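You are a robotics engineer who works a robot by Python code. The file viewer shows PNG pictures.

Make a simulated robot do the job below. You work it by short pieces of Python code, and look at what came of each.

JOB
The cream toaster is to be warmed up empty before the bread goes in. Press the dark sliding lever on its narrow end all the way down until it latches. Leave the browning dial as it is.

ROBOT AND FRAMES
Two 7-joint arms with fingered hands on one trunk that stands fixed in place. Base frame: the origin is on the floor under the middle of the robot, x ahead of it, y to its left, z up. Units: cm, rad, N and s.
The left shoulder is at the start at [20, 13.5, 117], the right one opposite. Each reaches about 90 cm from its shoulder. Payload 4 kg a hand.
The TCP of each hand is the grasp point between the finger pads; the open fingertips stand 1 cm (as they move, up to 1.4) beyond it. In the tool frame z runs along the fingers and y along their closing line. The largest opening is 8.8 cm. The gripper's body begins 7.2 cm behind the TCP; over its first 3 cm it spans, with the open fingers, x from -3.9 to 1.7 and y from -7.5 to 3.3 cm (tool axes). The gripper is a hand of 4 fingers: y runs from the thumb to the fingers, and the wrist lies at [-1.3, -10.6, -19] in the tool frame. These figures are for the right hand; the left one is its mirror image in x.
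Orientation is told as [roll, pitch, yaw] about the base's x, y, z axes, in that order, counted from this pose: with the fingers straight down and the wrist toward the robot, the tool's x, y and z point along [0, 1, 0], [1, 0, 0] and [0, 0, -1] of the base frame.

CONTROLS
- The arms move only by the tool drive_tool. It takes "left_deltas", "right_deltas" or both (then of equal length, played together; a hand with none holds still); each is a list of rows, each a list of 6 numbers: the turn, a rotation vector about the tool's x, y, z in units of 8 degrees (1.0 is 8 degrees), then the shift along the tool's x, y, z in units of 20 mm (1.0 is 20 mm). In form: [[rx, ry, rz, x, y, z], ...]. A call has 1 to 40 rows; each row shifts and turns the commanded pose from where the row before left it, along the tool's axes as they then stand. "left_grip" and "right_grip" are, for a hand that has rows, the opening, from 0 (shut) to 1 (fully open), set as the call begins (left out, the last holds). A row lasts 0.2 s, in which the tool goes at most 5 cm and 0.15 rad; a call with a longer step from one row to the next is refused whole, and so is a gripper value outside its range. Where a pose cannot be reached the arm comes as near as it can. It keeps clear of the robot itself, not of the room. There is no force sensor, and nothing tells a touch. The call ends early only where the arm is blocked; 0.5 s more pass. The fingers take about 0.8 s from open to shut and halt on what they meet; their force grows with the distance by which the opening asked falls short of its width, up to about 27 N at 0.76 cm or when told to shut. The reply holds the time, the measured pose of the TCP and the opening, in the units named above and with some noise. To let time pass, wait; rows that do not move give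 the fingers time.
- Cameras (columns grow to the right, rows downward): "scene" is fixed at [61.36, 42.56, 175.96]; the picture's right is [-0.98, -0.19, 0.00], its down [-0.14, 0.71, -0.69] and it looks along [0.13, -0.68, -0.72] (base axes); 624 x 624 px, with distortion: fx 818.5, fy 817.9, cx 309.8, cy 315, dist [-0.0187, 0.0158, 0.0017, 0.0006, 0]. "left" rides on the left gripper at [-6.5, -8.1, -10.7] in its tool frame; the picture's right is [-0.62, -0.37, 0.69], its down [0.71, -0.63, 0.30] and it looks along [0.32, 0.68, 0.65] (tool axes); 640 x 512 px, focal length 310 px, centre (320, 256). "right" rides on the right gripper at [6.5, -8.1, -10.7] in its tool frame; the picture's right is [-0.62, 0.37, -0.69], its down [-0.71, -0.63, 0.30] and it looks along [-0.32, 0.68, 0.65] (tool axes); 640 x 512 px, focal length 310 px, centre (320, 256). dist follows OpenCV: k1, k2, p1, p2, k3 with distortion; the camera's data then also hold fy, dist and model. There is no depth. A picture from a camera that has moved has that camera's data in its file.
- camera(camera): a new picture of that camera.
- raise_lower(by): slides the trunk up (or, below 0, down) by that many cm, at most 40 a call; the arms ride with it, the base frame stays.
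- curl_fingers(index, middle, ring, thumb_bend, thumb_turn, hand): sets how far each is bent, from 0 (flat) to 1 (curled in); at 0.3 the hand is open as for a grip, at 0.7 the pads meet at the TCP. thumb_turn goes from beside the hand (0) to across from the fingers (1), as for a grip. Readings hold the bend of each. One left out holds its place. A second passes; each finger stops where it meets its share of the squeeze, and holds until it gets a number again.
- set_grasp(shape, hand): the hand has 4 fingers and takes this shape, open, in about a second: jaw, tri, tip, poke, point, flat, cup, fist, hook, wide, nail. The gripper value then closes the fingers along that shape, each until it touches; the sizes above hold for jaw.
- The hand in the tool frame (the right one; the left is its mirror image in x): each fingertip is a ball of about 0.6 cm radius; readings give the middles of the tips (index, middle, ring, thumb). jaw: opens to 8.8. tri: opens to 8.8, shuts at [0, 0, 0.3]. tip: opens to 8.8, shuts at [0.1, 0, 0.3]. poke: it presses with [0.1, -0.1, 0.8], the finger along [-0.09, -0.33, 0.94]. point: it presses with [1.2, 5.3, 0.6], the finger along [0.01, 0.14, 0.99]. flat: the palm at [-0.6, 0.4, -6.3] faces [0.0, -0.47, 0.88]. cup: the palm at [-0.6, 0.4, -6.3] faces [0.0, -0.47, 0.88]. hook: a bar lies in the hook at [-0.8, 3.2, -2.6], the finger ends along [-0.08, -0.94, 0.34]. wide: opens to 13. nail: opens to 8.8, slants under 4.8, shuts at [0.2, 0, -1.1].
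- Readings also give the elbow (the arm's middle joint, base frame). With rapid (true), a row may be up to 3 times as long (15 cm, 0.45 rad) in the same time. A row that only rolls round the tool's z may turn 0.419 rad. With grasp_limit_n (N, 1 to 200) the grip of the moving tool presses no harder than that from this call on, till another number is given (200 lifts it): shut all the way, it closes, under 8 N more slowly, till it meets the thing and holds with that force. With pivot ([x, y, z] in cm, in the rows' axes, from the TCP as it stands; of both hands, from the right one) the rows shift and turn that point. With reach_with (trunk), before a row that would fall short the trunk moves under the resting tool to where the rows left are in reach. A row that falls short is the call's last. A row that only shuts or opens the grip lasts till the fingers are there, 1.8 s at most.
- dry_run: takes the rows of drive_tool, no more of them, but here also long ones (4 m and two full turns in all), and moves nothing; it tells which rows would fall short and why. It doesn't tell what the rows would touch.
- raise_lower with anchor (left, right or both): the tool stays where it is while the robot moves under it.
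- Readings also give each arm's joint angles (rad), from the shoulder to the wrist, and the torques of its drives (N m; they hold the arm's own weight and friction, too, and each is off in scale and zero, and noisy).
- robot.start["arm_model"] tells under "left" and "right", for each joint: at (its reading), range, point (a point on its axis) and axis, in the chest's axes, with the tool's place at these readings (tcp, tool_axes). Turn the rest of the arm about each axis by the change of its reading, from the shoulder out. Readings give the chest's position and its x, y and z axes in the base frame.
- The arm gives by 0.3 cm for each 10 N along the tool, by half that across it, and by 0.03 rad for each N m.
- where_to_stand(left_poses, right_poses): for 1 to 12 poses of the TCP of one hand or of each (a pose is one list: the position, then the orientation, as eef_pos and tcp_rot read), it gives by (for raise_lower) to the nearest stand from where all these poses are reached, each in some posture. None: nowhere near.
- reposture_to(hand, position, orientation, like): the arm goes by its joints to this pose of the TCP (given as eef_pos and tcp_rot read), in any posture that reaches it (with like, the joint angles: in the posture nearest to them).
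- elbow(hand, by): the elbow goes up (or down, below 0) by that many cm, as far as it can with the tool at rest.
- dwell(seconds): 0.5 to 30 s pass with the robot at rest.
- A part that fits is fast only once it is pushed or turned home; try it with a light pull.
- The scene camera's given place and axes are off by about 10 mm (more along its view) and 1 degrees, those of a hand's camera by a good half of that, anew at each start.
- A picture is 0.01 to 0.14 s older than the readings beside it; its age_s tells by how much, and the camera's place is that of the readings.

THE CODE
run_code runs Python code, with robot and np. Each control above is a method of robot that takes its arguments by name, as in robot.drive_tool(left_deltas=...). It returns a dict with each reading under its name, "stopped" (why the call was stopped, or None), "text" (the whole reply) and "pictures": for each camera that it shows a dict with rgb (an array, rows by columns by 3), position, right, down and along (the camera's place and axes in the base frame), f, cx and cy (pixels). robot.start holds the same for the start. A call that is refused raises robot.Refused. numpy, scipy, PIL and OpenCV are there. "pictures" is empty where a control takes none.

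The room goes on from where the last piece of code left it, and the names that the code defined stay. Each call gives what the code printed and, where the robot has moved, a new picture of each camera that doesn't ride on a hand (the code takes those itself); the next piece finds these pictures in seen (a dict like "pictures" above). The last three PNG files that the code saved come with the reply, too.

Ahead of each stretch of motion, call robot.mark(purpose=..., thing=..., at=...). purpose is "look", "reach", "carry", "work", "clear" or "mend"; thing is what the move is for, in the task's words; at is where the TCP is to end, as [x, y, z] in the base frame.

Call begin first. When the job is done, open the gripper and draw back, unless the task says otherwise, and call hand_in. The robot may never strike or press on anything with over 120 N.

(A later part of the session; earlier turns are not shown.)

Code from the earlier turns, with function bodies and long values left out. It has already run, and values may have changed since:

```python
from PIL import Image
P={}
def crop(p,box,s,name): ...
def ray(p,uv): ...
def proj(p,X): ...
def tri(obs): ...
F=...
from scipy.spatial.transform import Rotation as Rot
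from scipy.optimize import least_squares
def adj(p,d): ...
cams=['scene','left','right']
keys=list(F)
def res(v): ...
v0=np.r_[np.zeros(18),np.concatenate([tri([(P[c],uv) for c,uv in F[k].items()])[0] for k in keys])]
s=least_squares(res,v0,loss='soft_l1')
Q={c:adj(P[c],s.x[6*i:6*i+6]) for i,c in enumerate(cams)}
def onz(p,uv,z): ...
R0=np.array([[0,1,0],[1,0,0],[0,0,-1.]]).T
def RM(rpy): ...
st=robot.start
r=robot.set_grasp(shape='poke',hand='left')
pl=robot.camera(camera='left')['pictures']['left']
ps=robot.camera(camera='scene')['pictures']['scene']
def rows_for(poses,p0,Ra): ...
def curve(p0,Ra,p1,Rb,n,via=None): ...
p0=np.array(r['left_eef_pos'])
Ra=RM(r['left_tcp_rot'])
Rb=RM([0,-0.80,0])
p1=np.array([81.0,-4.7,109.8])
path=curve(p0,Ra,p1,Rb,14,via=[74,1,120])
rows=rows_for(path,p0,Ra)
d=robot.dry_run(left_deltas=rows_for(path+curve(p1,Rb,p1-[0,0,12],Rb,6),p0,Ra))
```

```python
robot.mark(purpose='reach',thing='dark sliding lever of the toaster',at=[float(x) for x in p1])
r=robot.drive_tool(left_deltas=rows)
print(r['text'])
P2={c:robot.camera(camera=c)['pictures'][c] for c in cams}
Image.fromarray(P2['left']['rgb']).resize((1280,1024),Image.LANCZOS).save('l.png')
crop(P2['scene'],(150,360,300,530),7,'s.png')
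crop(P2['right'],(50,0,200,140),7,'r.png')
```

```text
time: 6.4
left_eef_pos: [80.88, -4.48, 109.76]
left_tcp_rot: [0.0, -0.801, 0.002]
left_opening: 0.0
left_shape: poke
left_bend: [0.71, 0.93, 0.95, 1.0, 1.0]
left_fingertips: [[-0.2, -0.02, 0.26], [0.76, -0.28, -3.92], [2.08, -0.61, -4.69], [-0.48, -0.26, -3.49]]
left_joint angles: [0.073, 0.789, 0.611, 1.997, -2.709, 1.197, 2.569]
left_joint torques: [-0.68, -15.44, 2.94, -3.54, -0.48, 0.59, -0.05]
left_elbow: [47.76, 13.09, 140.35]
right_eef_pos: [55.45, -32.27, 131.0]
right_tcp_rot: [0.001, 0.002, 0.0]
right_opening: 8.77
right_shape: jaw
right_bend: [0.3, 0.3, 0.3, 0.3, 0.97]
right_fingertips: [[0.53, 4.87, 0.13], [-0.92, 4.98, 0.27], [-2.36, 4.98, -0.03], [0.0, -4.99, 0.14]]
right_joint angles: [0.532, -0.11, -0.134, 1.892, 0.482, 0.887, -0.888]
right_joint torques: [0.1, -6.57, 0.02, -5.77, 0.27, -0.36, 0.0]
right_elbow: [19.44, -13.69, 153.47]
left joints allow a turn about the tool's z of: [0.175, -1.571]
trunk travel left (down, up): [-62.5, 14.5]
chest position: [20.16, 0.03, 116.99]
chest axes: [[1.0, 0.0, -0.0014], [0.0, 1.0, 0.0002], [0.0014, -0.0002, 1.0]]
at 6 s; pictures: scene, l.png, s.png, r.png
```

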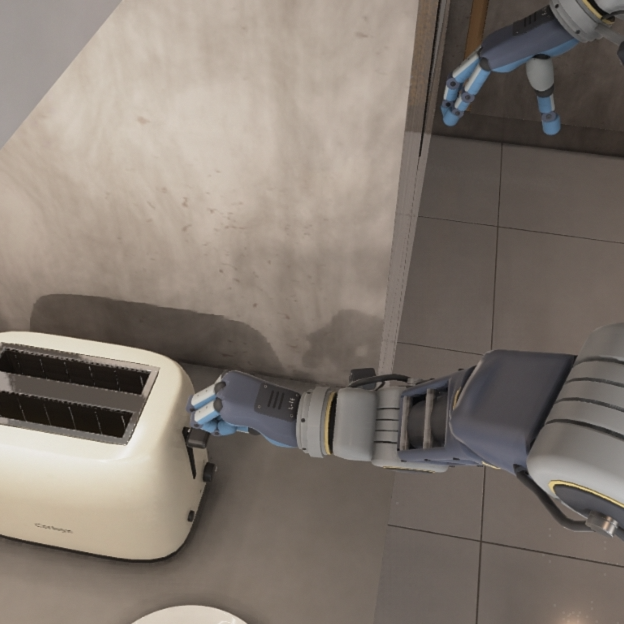

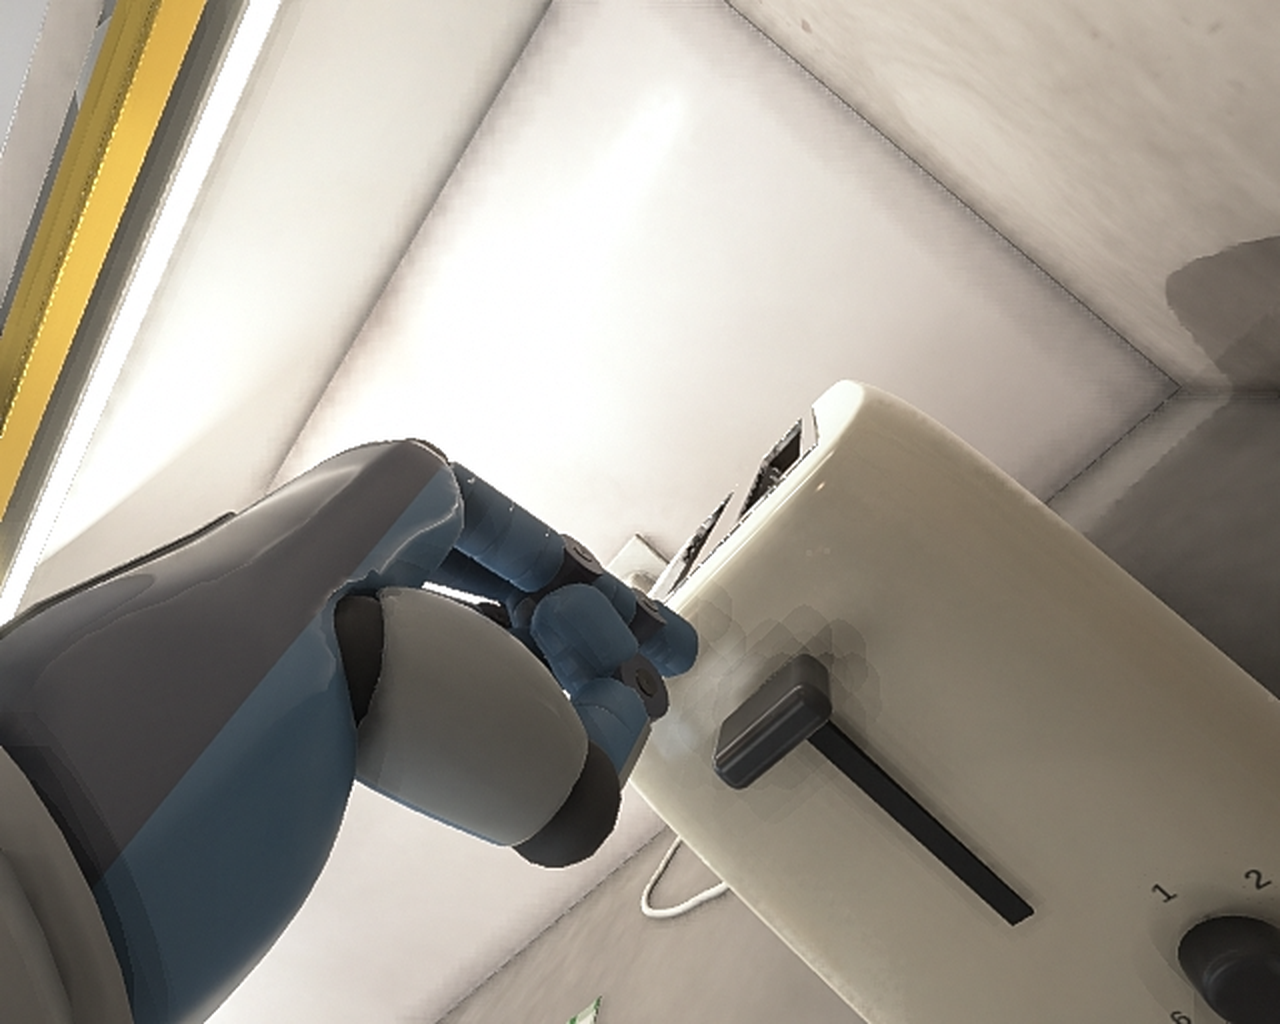

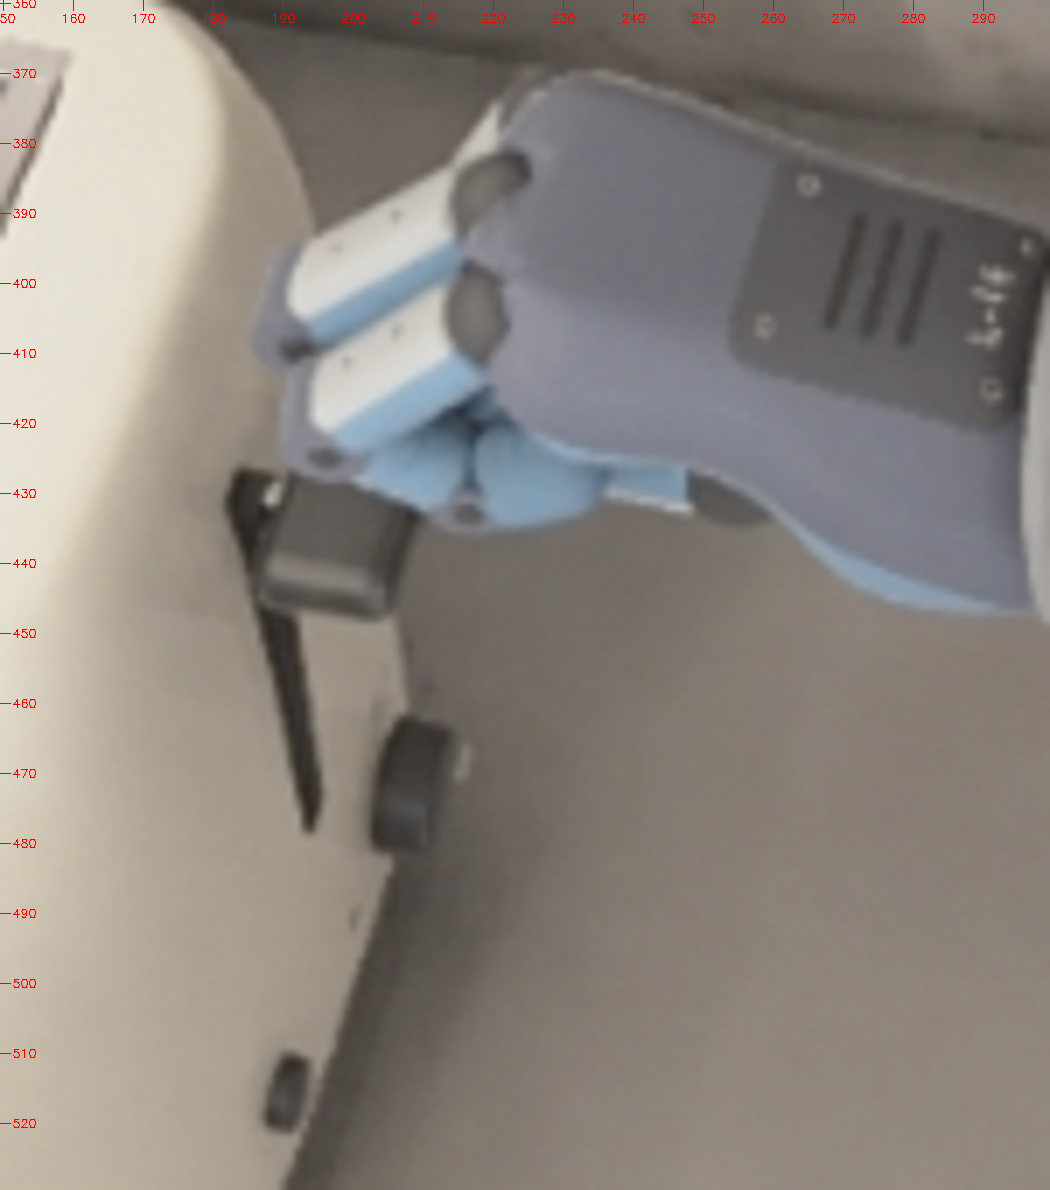

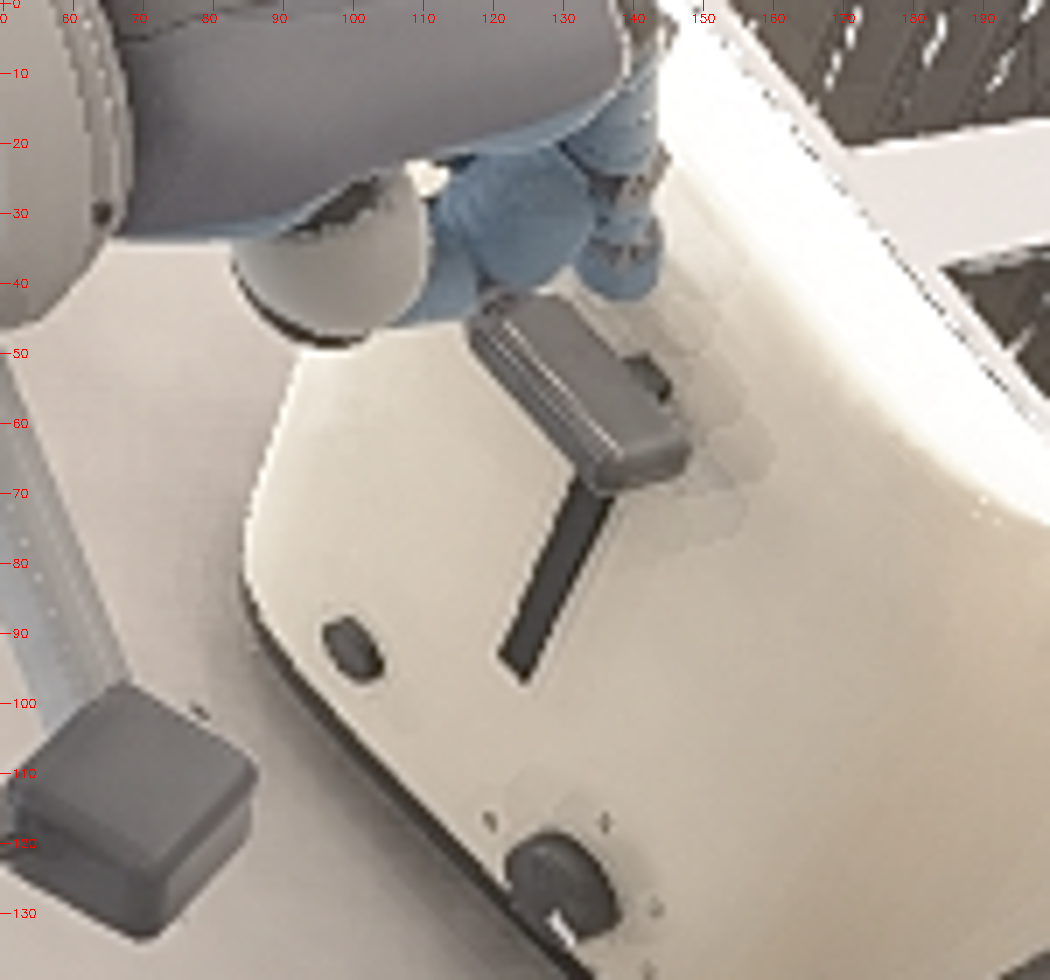

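```python
crop(P2['left'],(300,280,440,410),8,'l.png')
crop(P2['left'],(480,420,640,512),7,'l2.png')
Q2=adj(P2['left'],s.x[6:12])
for k,x in zip(keys,s.x[18:].reshape(-1,3)):print(k,proj(Q2,x))
tip=np.array(r['left_eef_pos'])+RM(r['left_tcp_rot'])@r['left_fingertips'][0]
print(tip,proj(Q2,tip),proj(adj(P2['right'],s.x[12:18]),tip),proj(Q['scene'],tip))
```

```text
slot_bot [521.57 460.08]
slot_top [393.86 341.91]
button [526.17 537.19]
dialmark_in [659.81 501.71]
lever_c [395.13 362.35]
lever_top [387.69 355.22]
lever_front_L [368.19 381.37]
lever_front_R [410.53 346.86]
num0 [602.29 512.53]
pl_nr [415.5  223.13]
pl_nl [311.22 329.42]
pl_fr [411.4  203.83]
sr_nr [405.7  230.79]
sr_nl [373.21 265.14]
sr_fl [386.88 229.91]
sr_fr [405.51 209.6 ]
sl_nr [349.12 289.94]
sl_nl [321.54 318.85]
sl_fr [372.75 245.12]
[ 81.05  -4.68 109.56] [337.63 325.54] [133.69  35.47] [203.87 416.14]
at 6 s; pictures: l.png, l2.png
```

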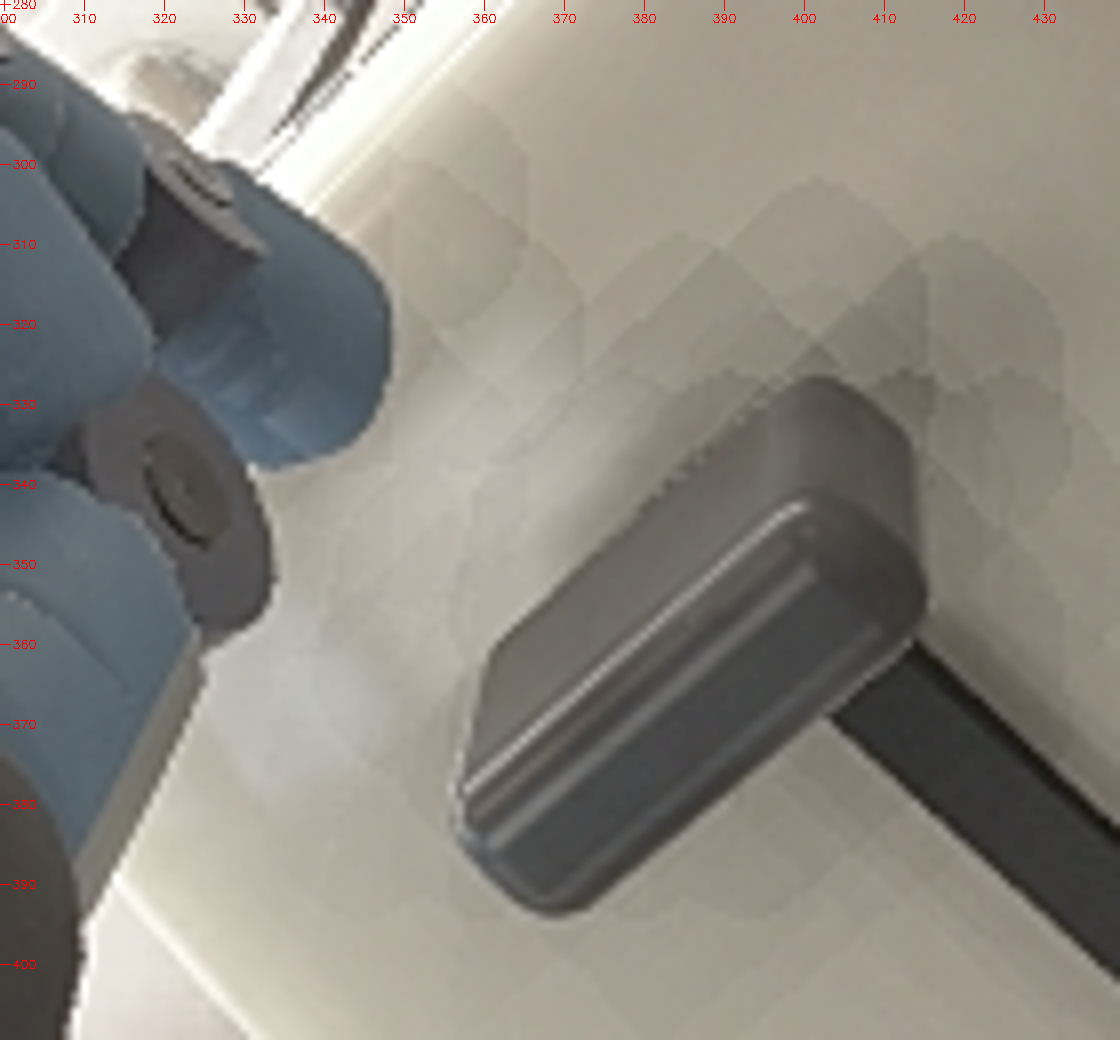

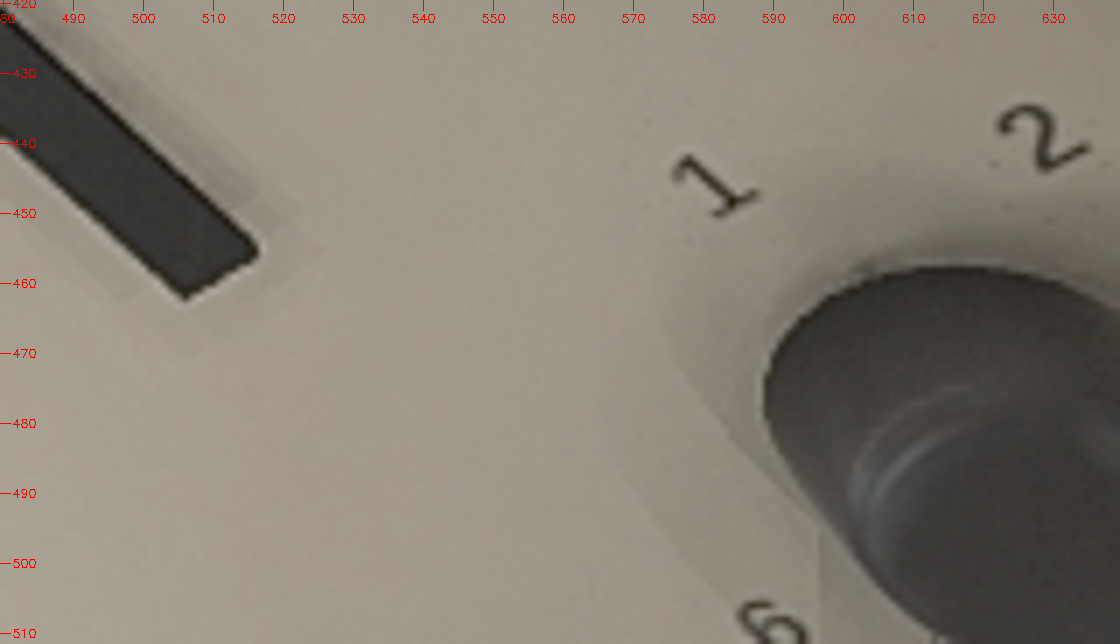

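```python
for k,uv in dict(slot_bot=(511.5,459),lever_c=(385.7,360.5),lever_top=(379,353),lever_front_L=(358.5,378),lever_front_R=(399.5,343),num0=(590.5,509)).items():F[k]['left2']=uv
F['tip']=dict(left2=(335.5,323.5),right=(137.3,36.3))
keys=list(F)
def camsQ(v):
    Q={c:adj(P[c],v[6*i:6*i+6]) for i,c in enumerate(cams)}
    Q['left2']=adj(P2['left'],v[6:12]+v[18:24]);return Q
def res2(v):
    Q=camsQ(v)
    X=v[24:].reshape(-1,3);rr=[]
    for k,x in zip(keys,X):
        for c,uv in F[k].items(): rr+=list((proj(Q[c],x)-uv)/(1.5 if c=='left2' else 0.6))
    for i,c in enumerate(cams):
        sg=1 if c=='scene' else .55
        rr+=list(v[6*i:6*i+3]/(np.array([.6,.6,1.])*sg))+list(v[6*i+3:6*i+6]/(.01*sg))
    rr+=list(v[18:21]/.12)+list(v[21:24]/.004)
    zs=[x[2] for k,x in zip(keys,X) if k[:3] in('sr_','sl_')]
    rr+=list((np.array(zs)-np.mean(zs))/0.1)
    rr+=list((X[-1]-tip)/.15)
    return np.array(rr)
s2=least_squares(res2,np.r_[s.x[:18],np.zeros(6),s.x[18:],tip],loss='soft_l1')
print(s2.cost,s2.x[:24].reshape(4,6)*[1,1,1,57.3,57.3,57.3])
X2=dict(zip(keys,s2.x[24:].reshape(-1,3)));Q=camsQ(s2.x)
for k in keys:print(k,X2[k],{c:proj(Q[c],X2[k])-uv for c,uv in F[k].items()})
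zt=X2['lever_top'][2]-.2
for uv in [(194.5,418),(212.5,421),(205,444),(187,442)]:print(onz(Q['scene'],uv,zt))
```

```text
14.466855249127383 [[ 0.02 -0.05 -0.64  0.35  0.74 -0.27]
 [ 0.02 -0.48 -0.31 -0.05 -0.48 -0.05]
 [-0.47  0.14 -0.53 -0.07 -0.2  -0.18]
 [-0.01 -0.02 -0.05 -0.01  0.04 -0.02]]
slot_bot [82.54 -4.95 98.13] {'left': array([-0.14, -0.07]), 'right': array([0.03, 0.03]), 'scene': array([0.3 , 0.37]), 'left2': array([ 0.19, -0.91])}
slot_top [ 83.02  -4.93 106.79] {'left': array([-0.14, -0.13]), 'right': array([-0.06,  0.09]), 'scene': array([0.04, 0.07])}
button [82.32 -1.91 94.67] {'left': array([0.27, 0.06]), 'right': array([-0.11, -0.09]), 'scene': array([-0.2 , -0.09])}
dialmark_in [81.38 -8.34 94.53] {'left': array([-0.29,  0.03]), 'right': array([0.07, 0.14]), 'scene': array([ 0.19, -0.02])}
lever_c [ 81.2   -4.93 106.6 ] {'left': array([-0.53,  0.33]), 'right': array([0.24, 0.28]), 'scene': array([ 0.42, -0.02]), 'left2': array([-0.22, -0.37])}
lever_top [ 81.28  -4.93 107.07] {'left': array([0.16, 0.27]), 'right': array([ 0.94, -0.04]), 'scene': array([0.17, 0.22]), 'left2': array([-0.59, -0.12])}
lever_front_L [ 80.5   -3.57 107.05] {'left': array([ 0.13, -0.28]), 'right': array([ 0.02, -0.01]), 'scene': array([-0.17,  0.04]), 'left2': array([-0.26,  0.73])}
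lever_front_R [ 80.54  -6.31 106.98] {'left': array([0.24, 0.14]), 'right': array([-0.13, -0.14]), 'scene': array([-0.33, -0.7 ]), 'left2': array([0.08, 0.8 ])}
num0 [82.53 -5.75 93.88] {'left': array([-0.18, -0.36]), 'right': array([-0.14, -0.14]), 'scene': array([-0.11, -0.04]), 'left2': array([0.43, 0.46])}
pl_nr [ 86.95 -10.09 109.95] {'left': array([0.31, 0.18]), 'right': array([-0.36, -0.08]), 'scene': array([-0.3 , -0.46])}
pl_nl [ 86.9    0.19 110.07] {'left': array([-0.01, -0.16]), 'scene': array([0.02, 0.12])}
pl_fr [104.98 -10.23 109.9 ] {'left': array([-0.3 ,  0.38]), 'right': array([0.69, 0.07]), 'scene': array([ 0.23, -0.  ])}
sr_nr [ 87.7   -9.29 109.98] {'left': array([0.37, 0.33]), 'right': array([ 0.37, -0.28]), 'scene': array([-0.01, -0.05])}
sr_nl [ 87.67  -6.19 109.96] {'left': array([-0.42,  0.03]), 'right': array([-0.12,  0.21]), 'scene': array([ 0.11, -0.15])}
sr_fl [104.34  -6.23 109.96] {'left': array([ 0.04, -0.06]), 'right': array([ 0. , -0.1])}
sr_fr [104.25  -9.36 109.98] {'left': array([0.05, 0.07]), 'right': array([ 0.07, -0.02])}
sl_nr [ 87.7   -3.69 109.98] {'left': array([ 0.58, -0.74]), 'right': array([-0.23, -0.17]), 'scene': array([-0.3 ,  0.32])}
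sl_nl [ 87.62  -0.61 109.98] {'left': array([ 0.06, -0.13]), 'scene': array([-0.02,  0.14])}
sl_fr [104.06  -3.82 109.98] {'left': array([-0.35, -0.2 ]), 'right': array([-0.31,  0.25])}
tip [ 81.15  -4.66 109.59] {'left2': array([ 0.28, -0.94]), 'right': array([-0.52,  0.08])}
[ 82.21  -6.51 106.87]
[ 80.24  -6.5  106.87]
[ 80.21  -3.52 106.87]
[ 82.09  -3.4  106.87]
at 6 s; pictures: none, as the robot has not moved
```

```python
pc=p1.copy()
p2=np.array([81.25,-4.85,100.5])
robot.mark(purpose='work',thing='dark sliding lever of the toaster',at=[81.25,-4.85,99.5])
zs=[109.2,108.3,107.4,106.4,105.3,104.2,103.1,102.1,101.2,100.5]
path=[(np.array([81.15,-4.8,zs[0]]),Rb)]+[(np.array([p2[0],p2[1],z]),Rb) for z in zs[1:]]
r=robot.drive_tool(left_deltas=rows_for(path,pc,Rb));pc=p2.copy()
print(r['text'])
def look():
    P3={c:robot.camera(camera=c)['pictures'][c] for c in cams}
    Image.fromarray(P3['left']['rgb']).resize((1280,1024),Image.LANCZOS).save('l.png')
    crop(P3['scene'],(150,390,300,540),7,'s.png')
    crop(P3['right'],(50,10,200,150),7,'r.png')
    return P3
P3=look()
```

```text
time: 8.8
left_eef_pos: [81.14, -4.6, 100.44]
left_tcp_rot: [0.001, -0.804, 0.002]
left_opening: 0.0
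left_shape: poke
left_bend: [0.71, 0.93, 0.95, 1.0, 1.0]
left_fingertips: [[-0.13, 0.09, 0.18], [0.76, -0.28, -3.92], [2.08, -0.61, -4.69], [-0.53, -0.27, -3.47]]
left_joint angles: [0.026, 1.025, 0.545, 1.934, -2.829, 1.342, 2.625]
left_joint torques: [0.03, -16.94, 3.3, -2.41, -0.45, 0.61, -0.06]
left_elbow: [52.42, 12.27, 133.1]
right_eef_pos: [55.44, -32.27, 131.01]
right_tcp_rot: [0.001, 0.002, 0.0]
right_opening: 8.77
right_shape: jaw
right_bend: [0.3, 0.3, 0.3, 0.3, 0.97]
right_fingertips: [[0.53, 4.87, 0.13], [-0.92, 4.98, 0.27], [-2.36, 4.98, -0.03], [0.0, -4.99, 0.14]]
right_joint angles: [0.532, -0.11, -0.134, 1.892, 0.482, 0.887, -0.888]
right_joint torques: [0.03, -6.71, 0.02, -5.57, 0.29, -0.41, -0.01]
right_elbow: [19.44, -13.69, 153.47]
left joints allow a turn about the tool's z of: [0.0, -1.396]
trunk travel left (down, up): [-62.5, 14.5]
chest position: [20.17, 0.03, 116.98]
chest axes: [[1.0, 0.0, -0.0014], [0.0, 1.0, 0.0002], [0.0014, -0.0002, 1.0]]
at 9 s; pictures: scene, l.png, s.png, r.png
```

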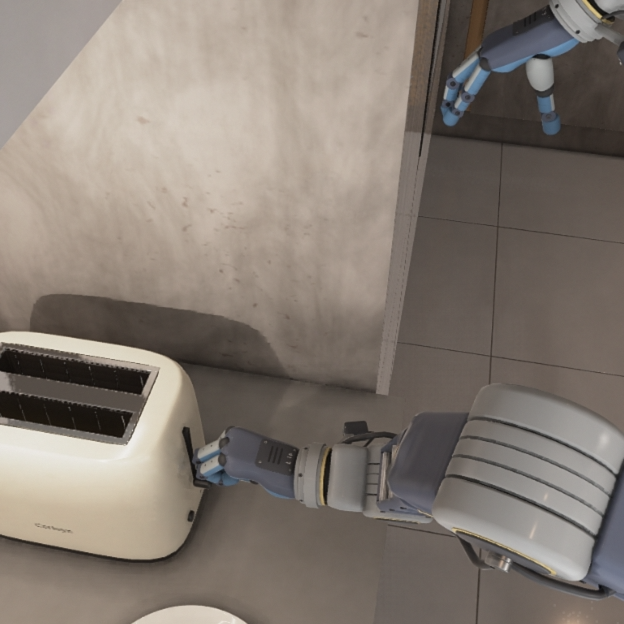

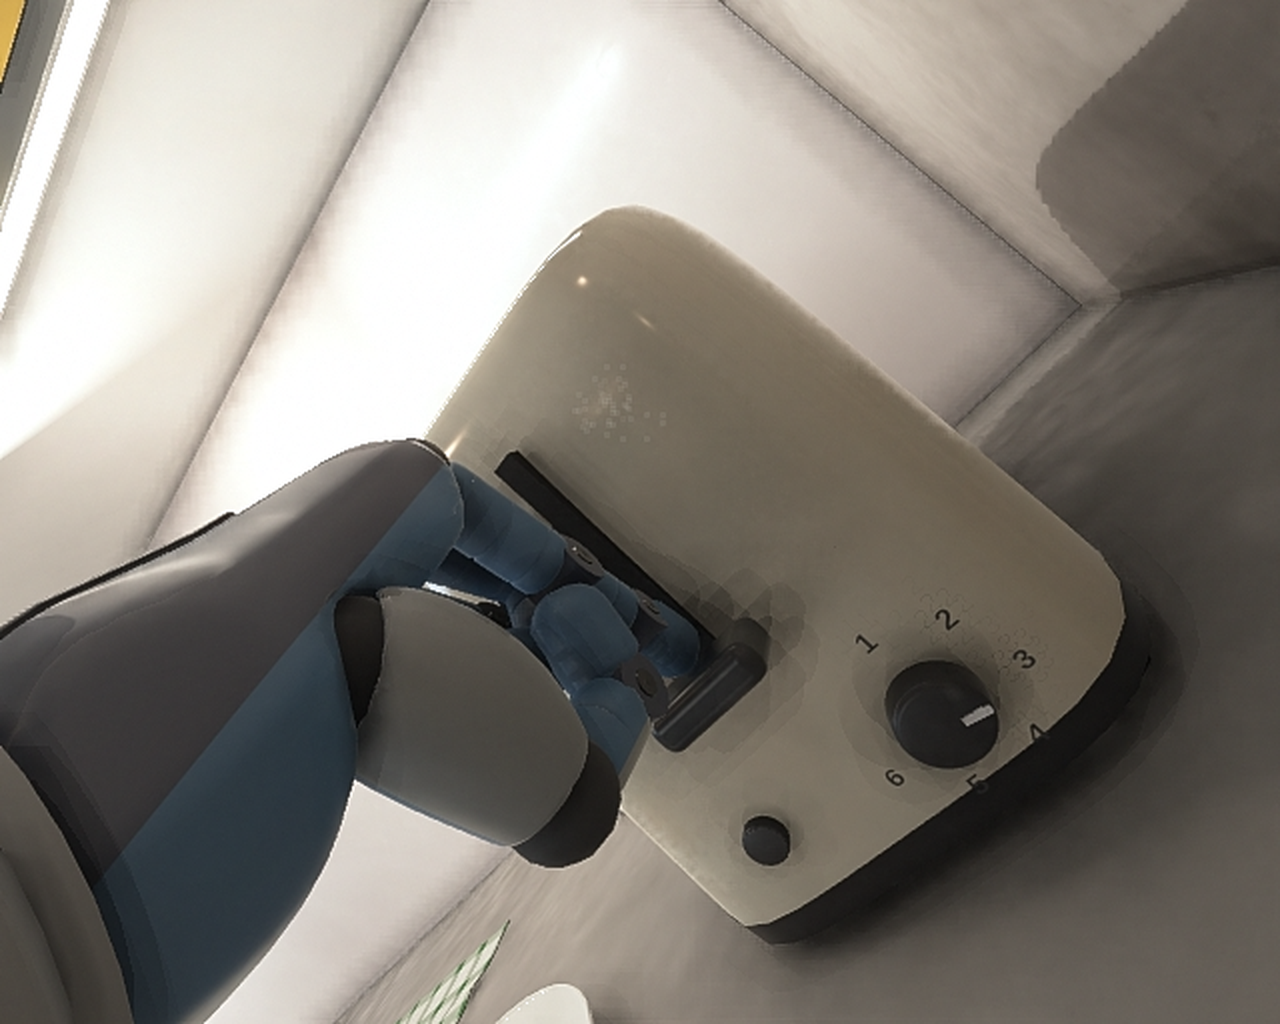

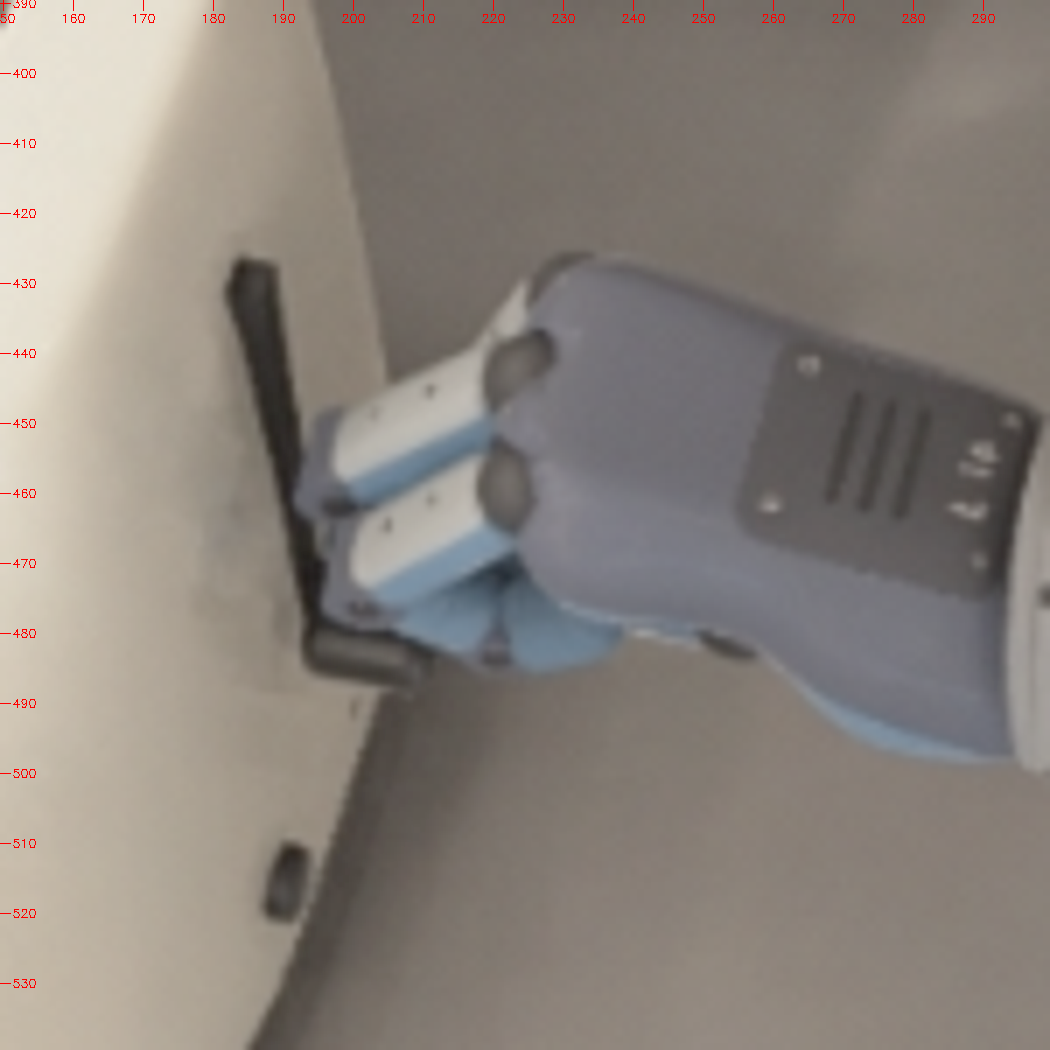

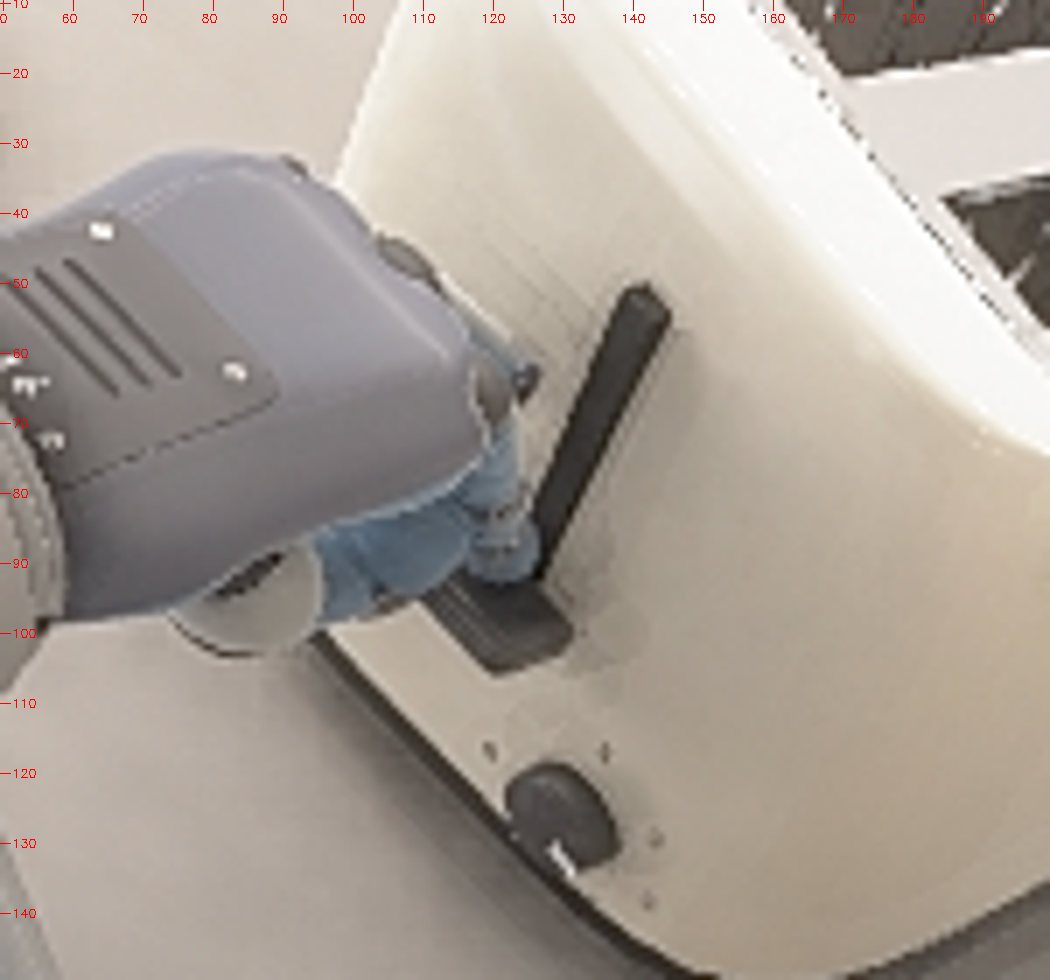

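```python
p3=np.array([81.25,-4.85,99.7])
robot.mark(purpose='work',thing='dark sliding lever of the toaster',at=[float(x) for x in p3])
path=[(np.array([81.25,-4.85,z]),Rb) for z in [100.1,99.7]]
r=robot.drive_tool(left_deltas=rows_for(path,pc,Rb));pc=p3.copy()
print(r['text'])
P4=look()
```

```text
time: 9.3
left_eef_pos: [81.22, -4.75, 100.23]
left_tcp_rot: [-0.002, -0.806, 0.003]
left_opening: 0.0
left_shape: poke
left_bend: [0.71, 0.93, 0.95, 1.0, 1.0]
left_fingertips: [[-0.16, 0.04, 0.33], [0.76, -0.28, -3.92], [2.08, -0.61, -4.69], [-0.53, -0.27, -3.47]]
left_joint angles: [0.026, 1.037, 0.541, 1.929, -2.838, 1.351, 2.63]
left_joint torques: [0.11, -12.21, 1.06, -1.02, 0.49, -0.77, -0.19]
left_elbow: [52.33, 12.36, 132.94]
right_eef_pos: [55.42, -32.28, 131.03]
right_tcp_rot: [0.001, 0.002, 0.0]
right_opening: 8.77
right_shape: jaw
right_bend: [0.3, 0.3, 0.3, 0.3, 0.97]
right_fingertips: [[0.53, 4.87, 0.13], [-0.92, 4.98, 0.27], [-2.36, 4.98, -0.03], [0.0, -4.99, 0.14]]
right_joint angles: [0.532, -0.11, -0.134, 1.894, 0.483, 0.887, -0.888]
right_joint torques: [-0.22, -6.01, 0.06, -5.27, 0.28, -0.45, 0.01]
right_elbow: [19.44, -13.69, 153.47]
left joints allow a turn about the tool's z of: [0.0, -1.396]
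trunk travel left (down, up): [-62.5, 14.5]
chest position: [20.13, 0.03, 117.01]
chest axes: [[1.0, 0.0, -0.0011], [0.0, 1.0, 0.0002], [0.0011, -0.0002, 1.0]]
at 9 s; pictures: scene, l.png, s.png, r.png
```

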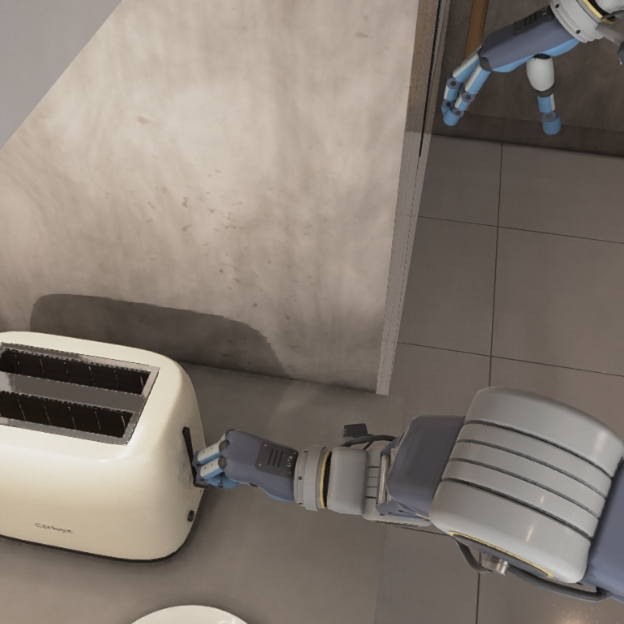

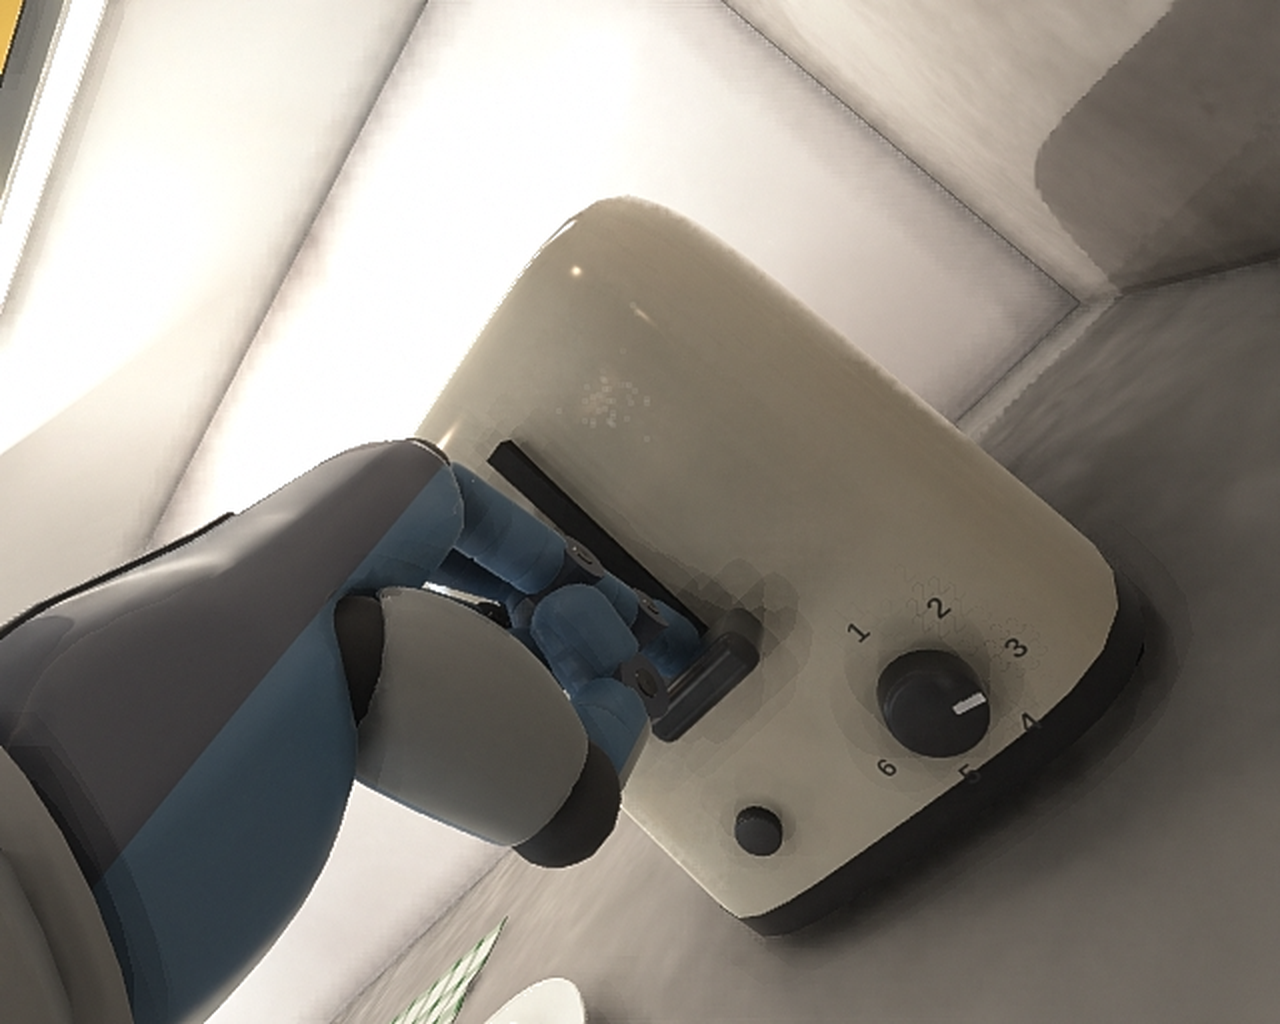

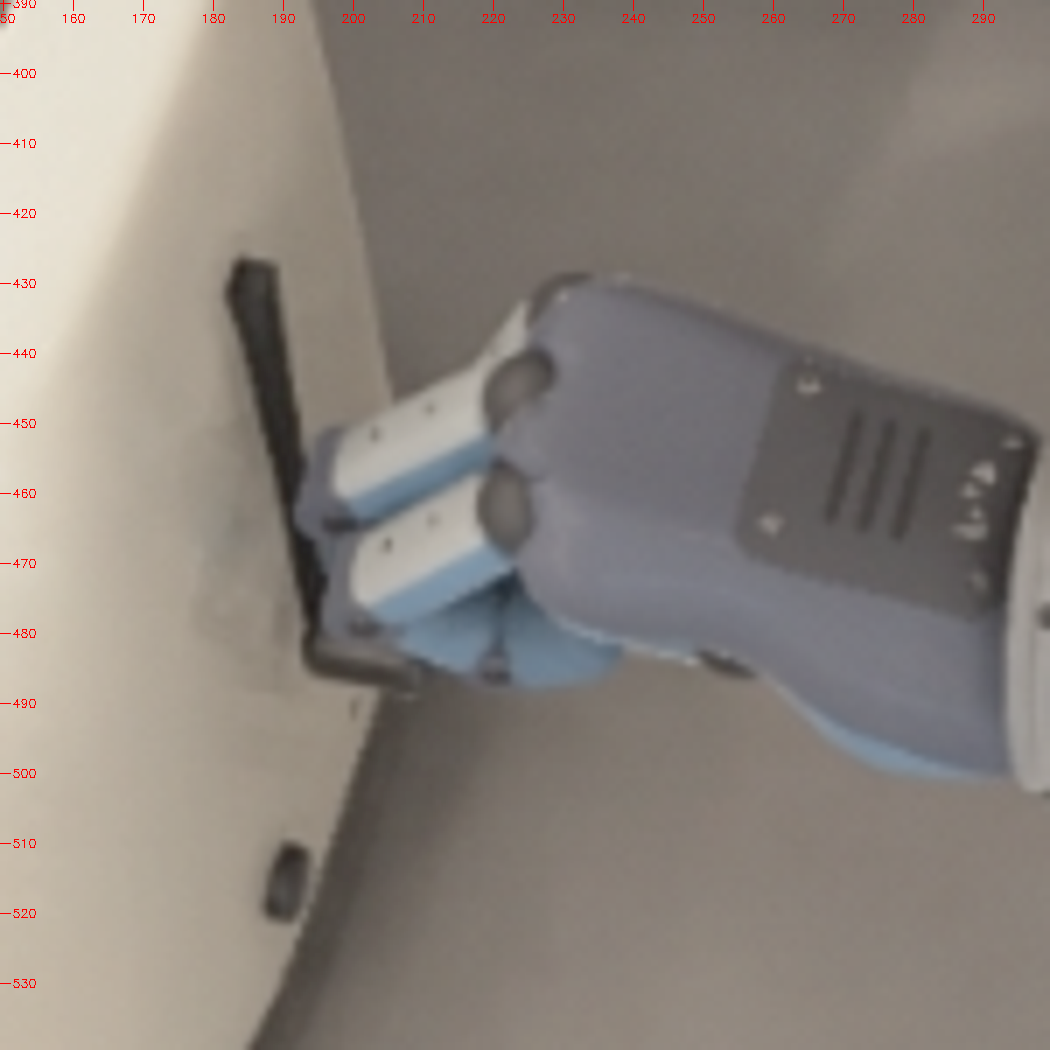

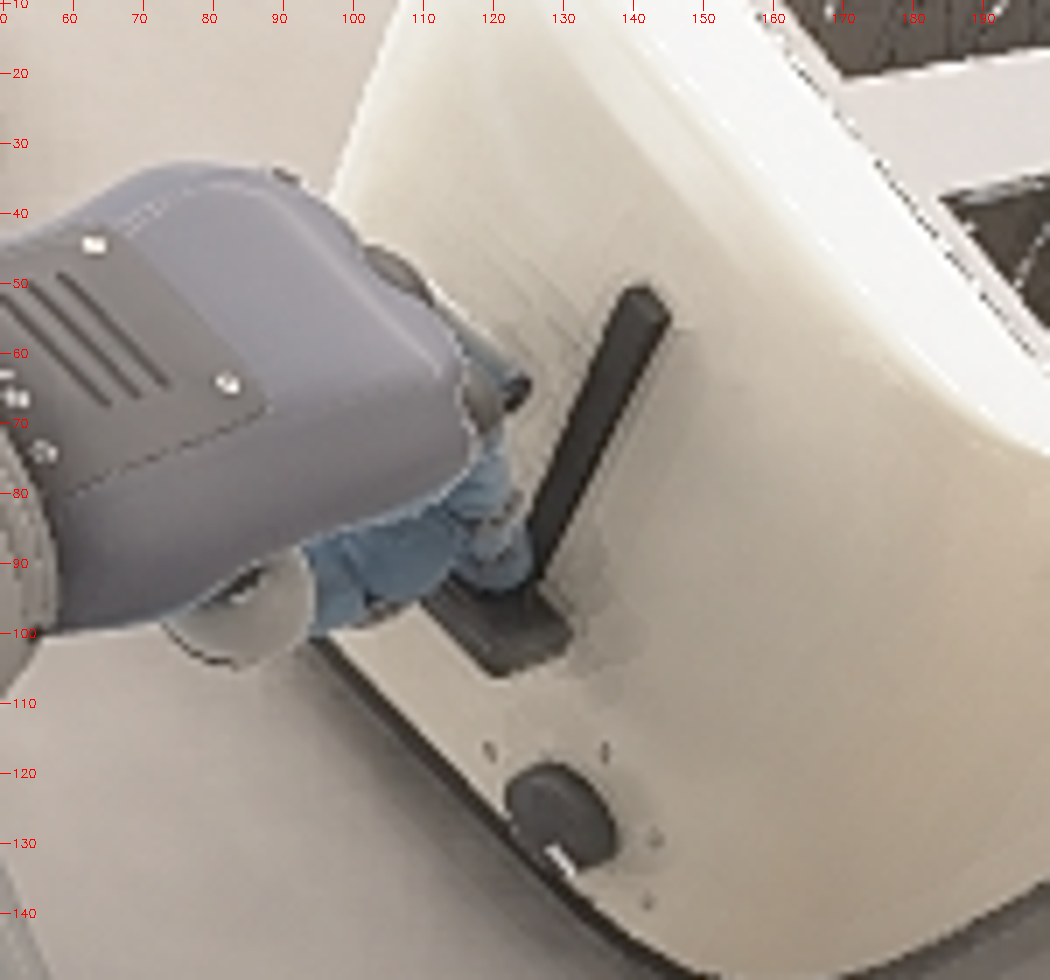

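```python
p4=np.array([68,-3,113.])
robot.mark(purpose='clear',thing='dark sliding lever of the toaster',at=[float(x) for x in p4])
path=curve(pc,Rb,p4,Rb,10,via=[80,-4.85,108])
r=robot.drive_tool(left_deltas=rows_for(path,pc,Rb));pc=p4.copy()
print(r['text'])
P5=look()
crop(P5['scene'],(0,320,250,580),4,'s.png')
```

```text
time: 11.7
left_eef_pos: [67.92, -2.86, 113.16]
left_tcp_rot: [0.0, -0.803, 0.005]
left_opening: 0.0
left_shape: poke
left_bend: [0.71, 0.93, 0.95, 1.0, 1.0]
left_fingertips: [[-0.22, -0.01, 0.2], [0.76, -0.28, -3.92], [2.08, -0.61, -4.69], [-0.53, -0.27, -3.47]]
left_joint angles: [0.112, 0.534, 0.719, 2.428, -2.585, 1.377, 2.695]
left_joint torques: [-0.72, -11.03, 2.02, -3.3, -0.29, 0.65, -0.15]
left_elbow: [40.68, 13.47, 146.46]
right_eef_pos: [55.45, -32.27, 131.01]
right_tcp_rot: [0.001, 0.002, 0.0]
right_opening: 8.77
right_shape: jaw
right_bend: [0.3, 0.3, 0.3, 0.3, 0.97]
right_fingertips: [[0.53, 4.87, 0.13], [-0.92, 4.98, 0.27], [-2.36, 4.98, -0.03], [0.0, -4.99, 0.14]]
right_joint angles: [0.532, -0.11, -0.134, 1.89, 0.482, 0.888, -0.887]
right_joint torques: [-0.18, -6.46, 0.12, -5.77, 0.31, -0.38, -0.02]
right_elbow: [19.57, -13.7, 153.36]
left joints allow a turn about the tool's z of: [0.349, -0.873]
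trunk travel left (down, up): [-62.5, 14.5]
chest position: [20.15, 0.03, 116.94]
chest axes: [[1.0, 0.0, -0.0013], [0.0, 1.0, 0.0002], [0.0013, -0.0002, 1.0]]
at 12 s; pictures: scene, l.png, r.png, s.png
```

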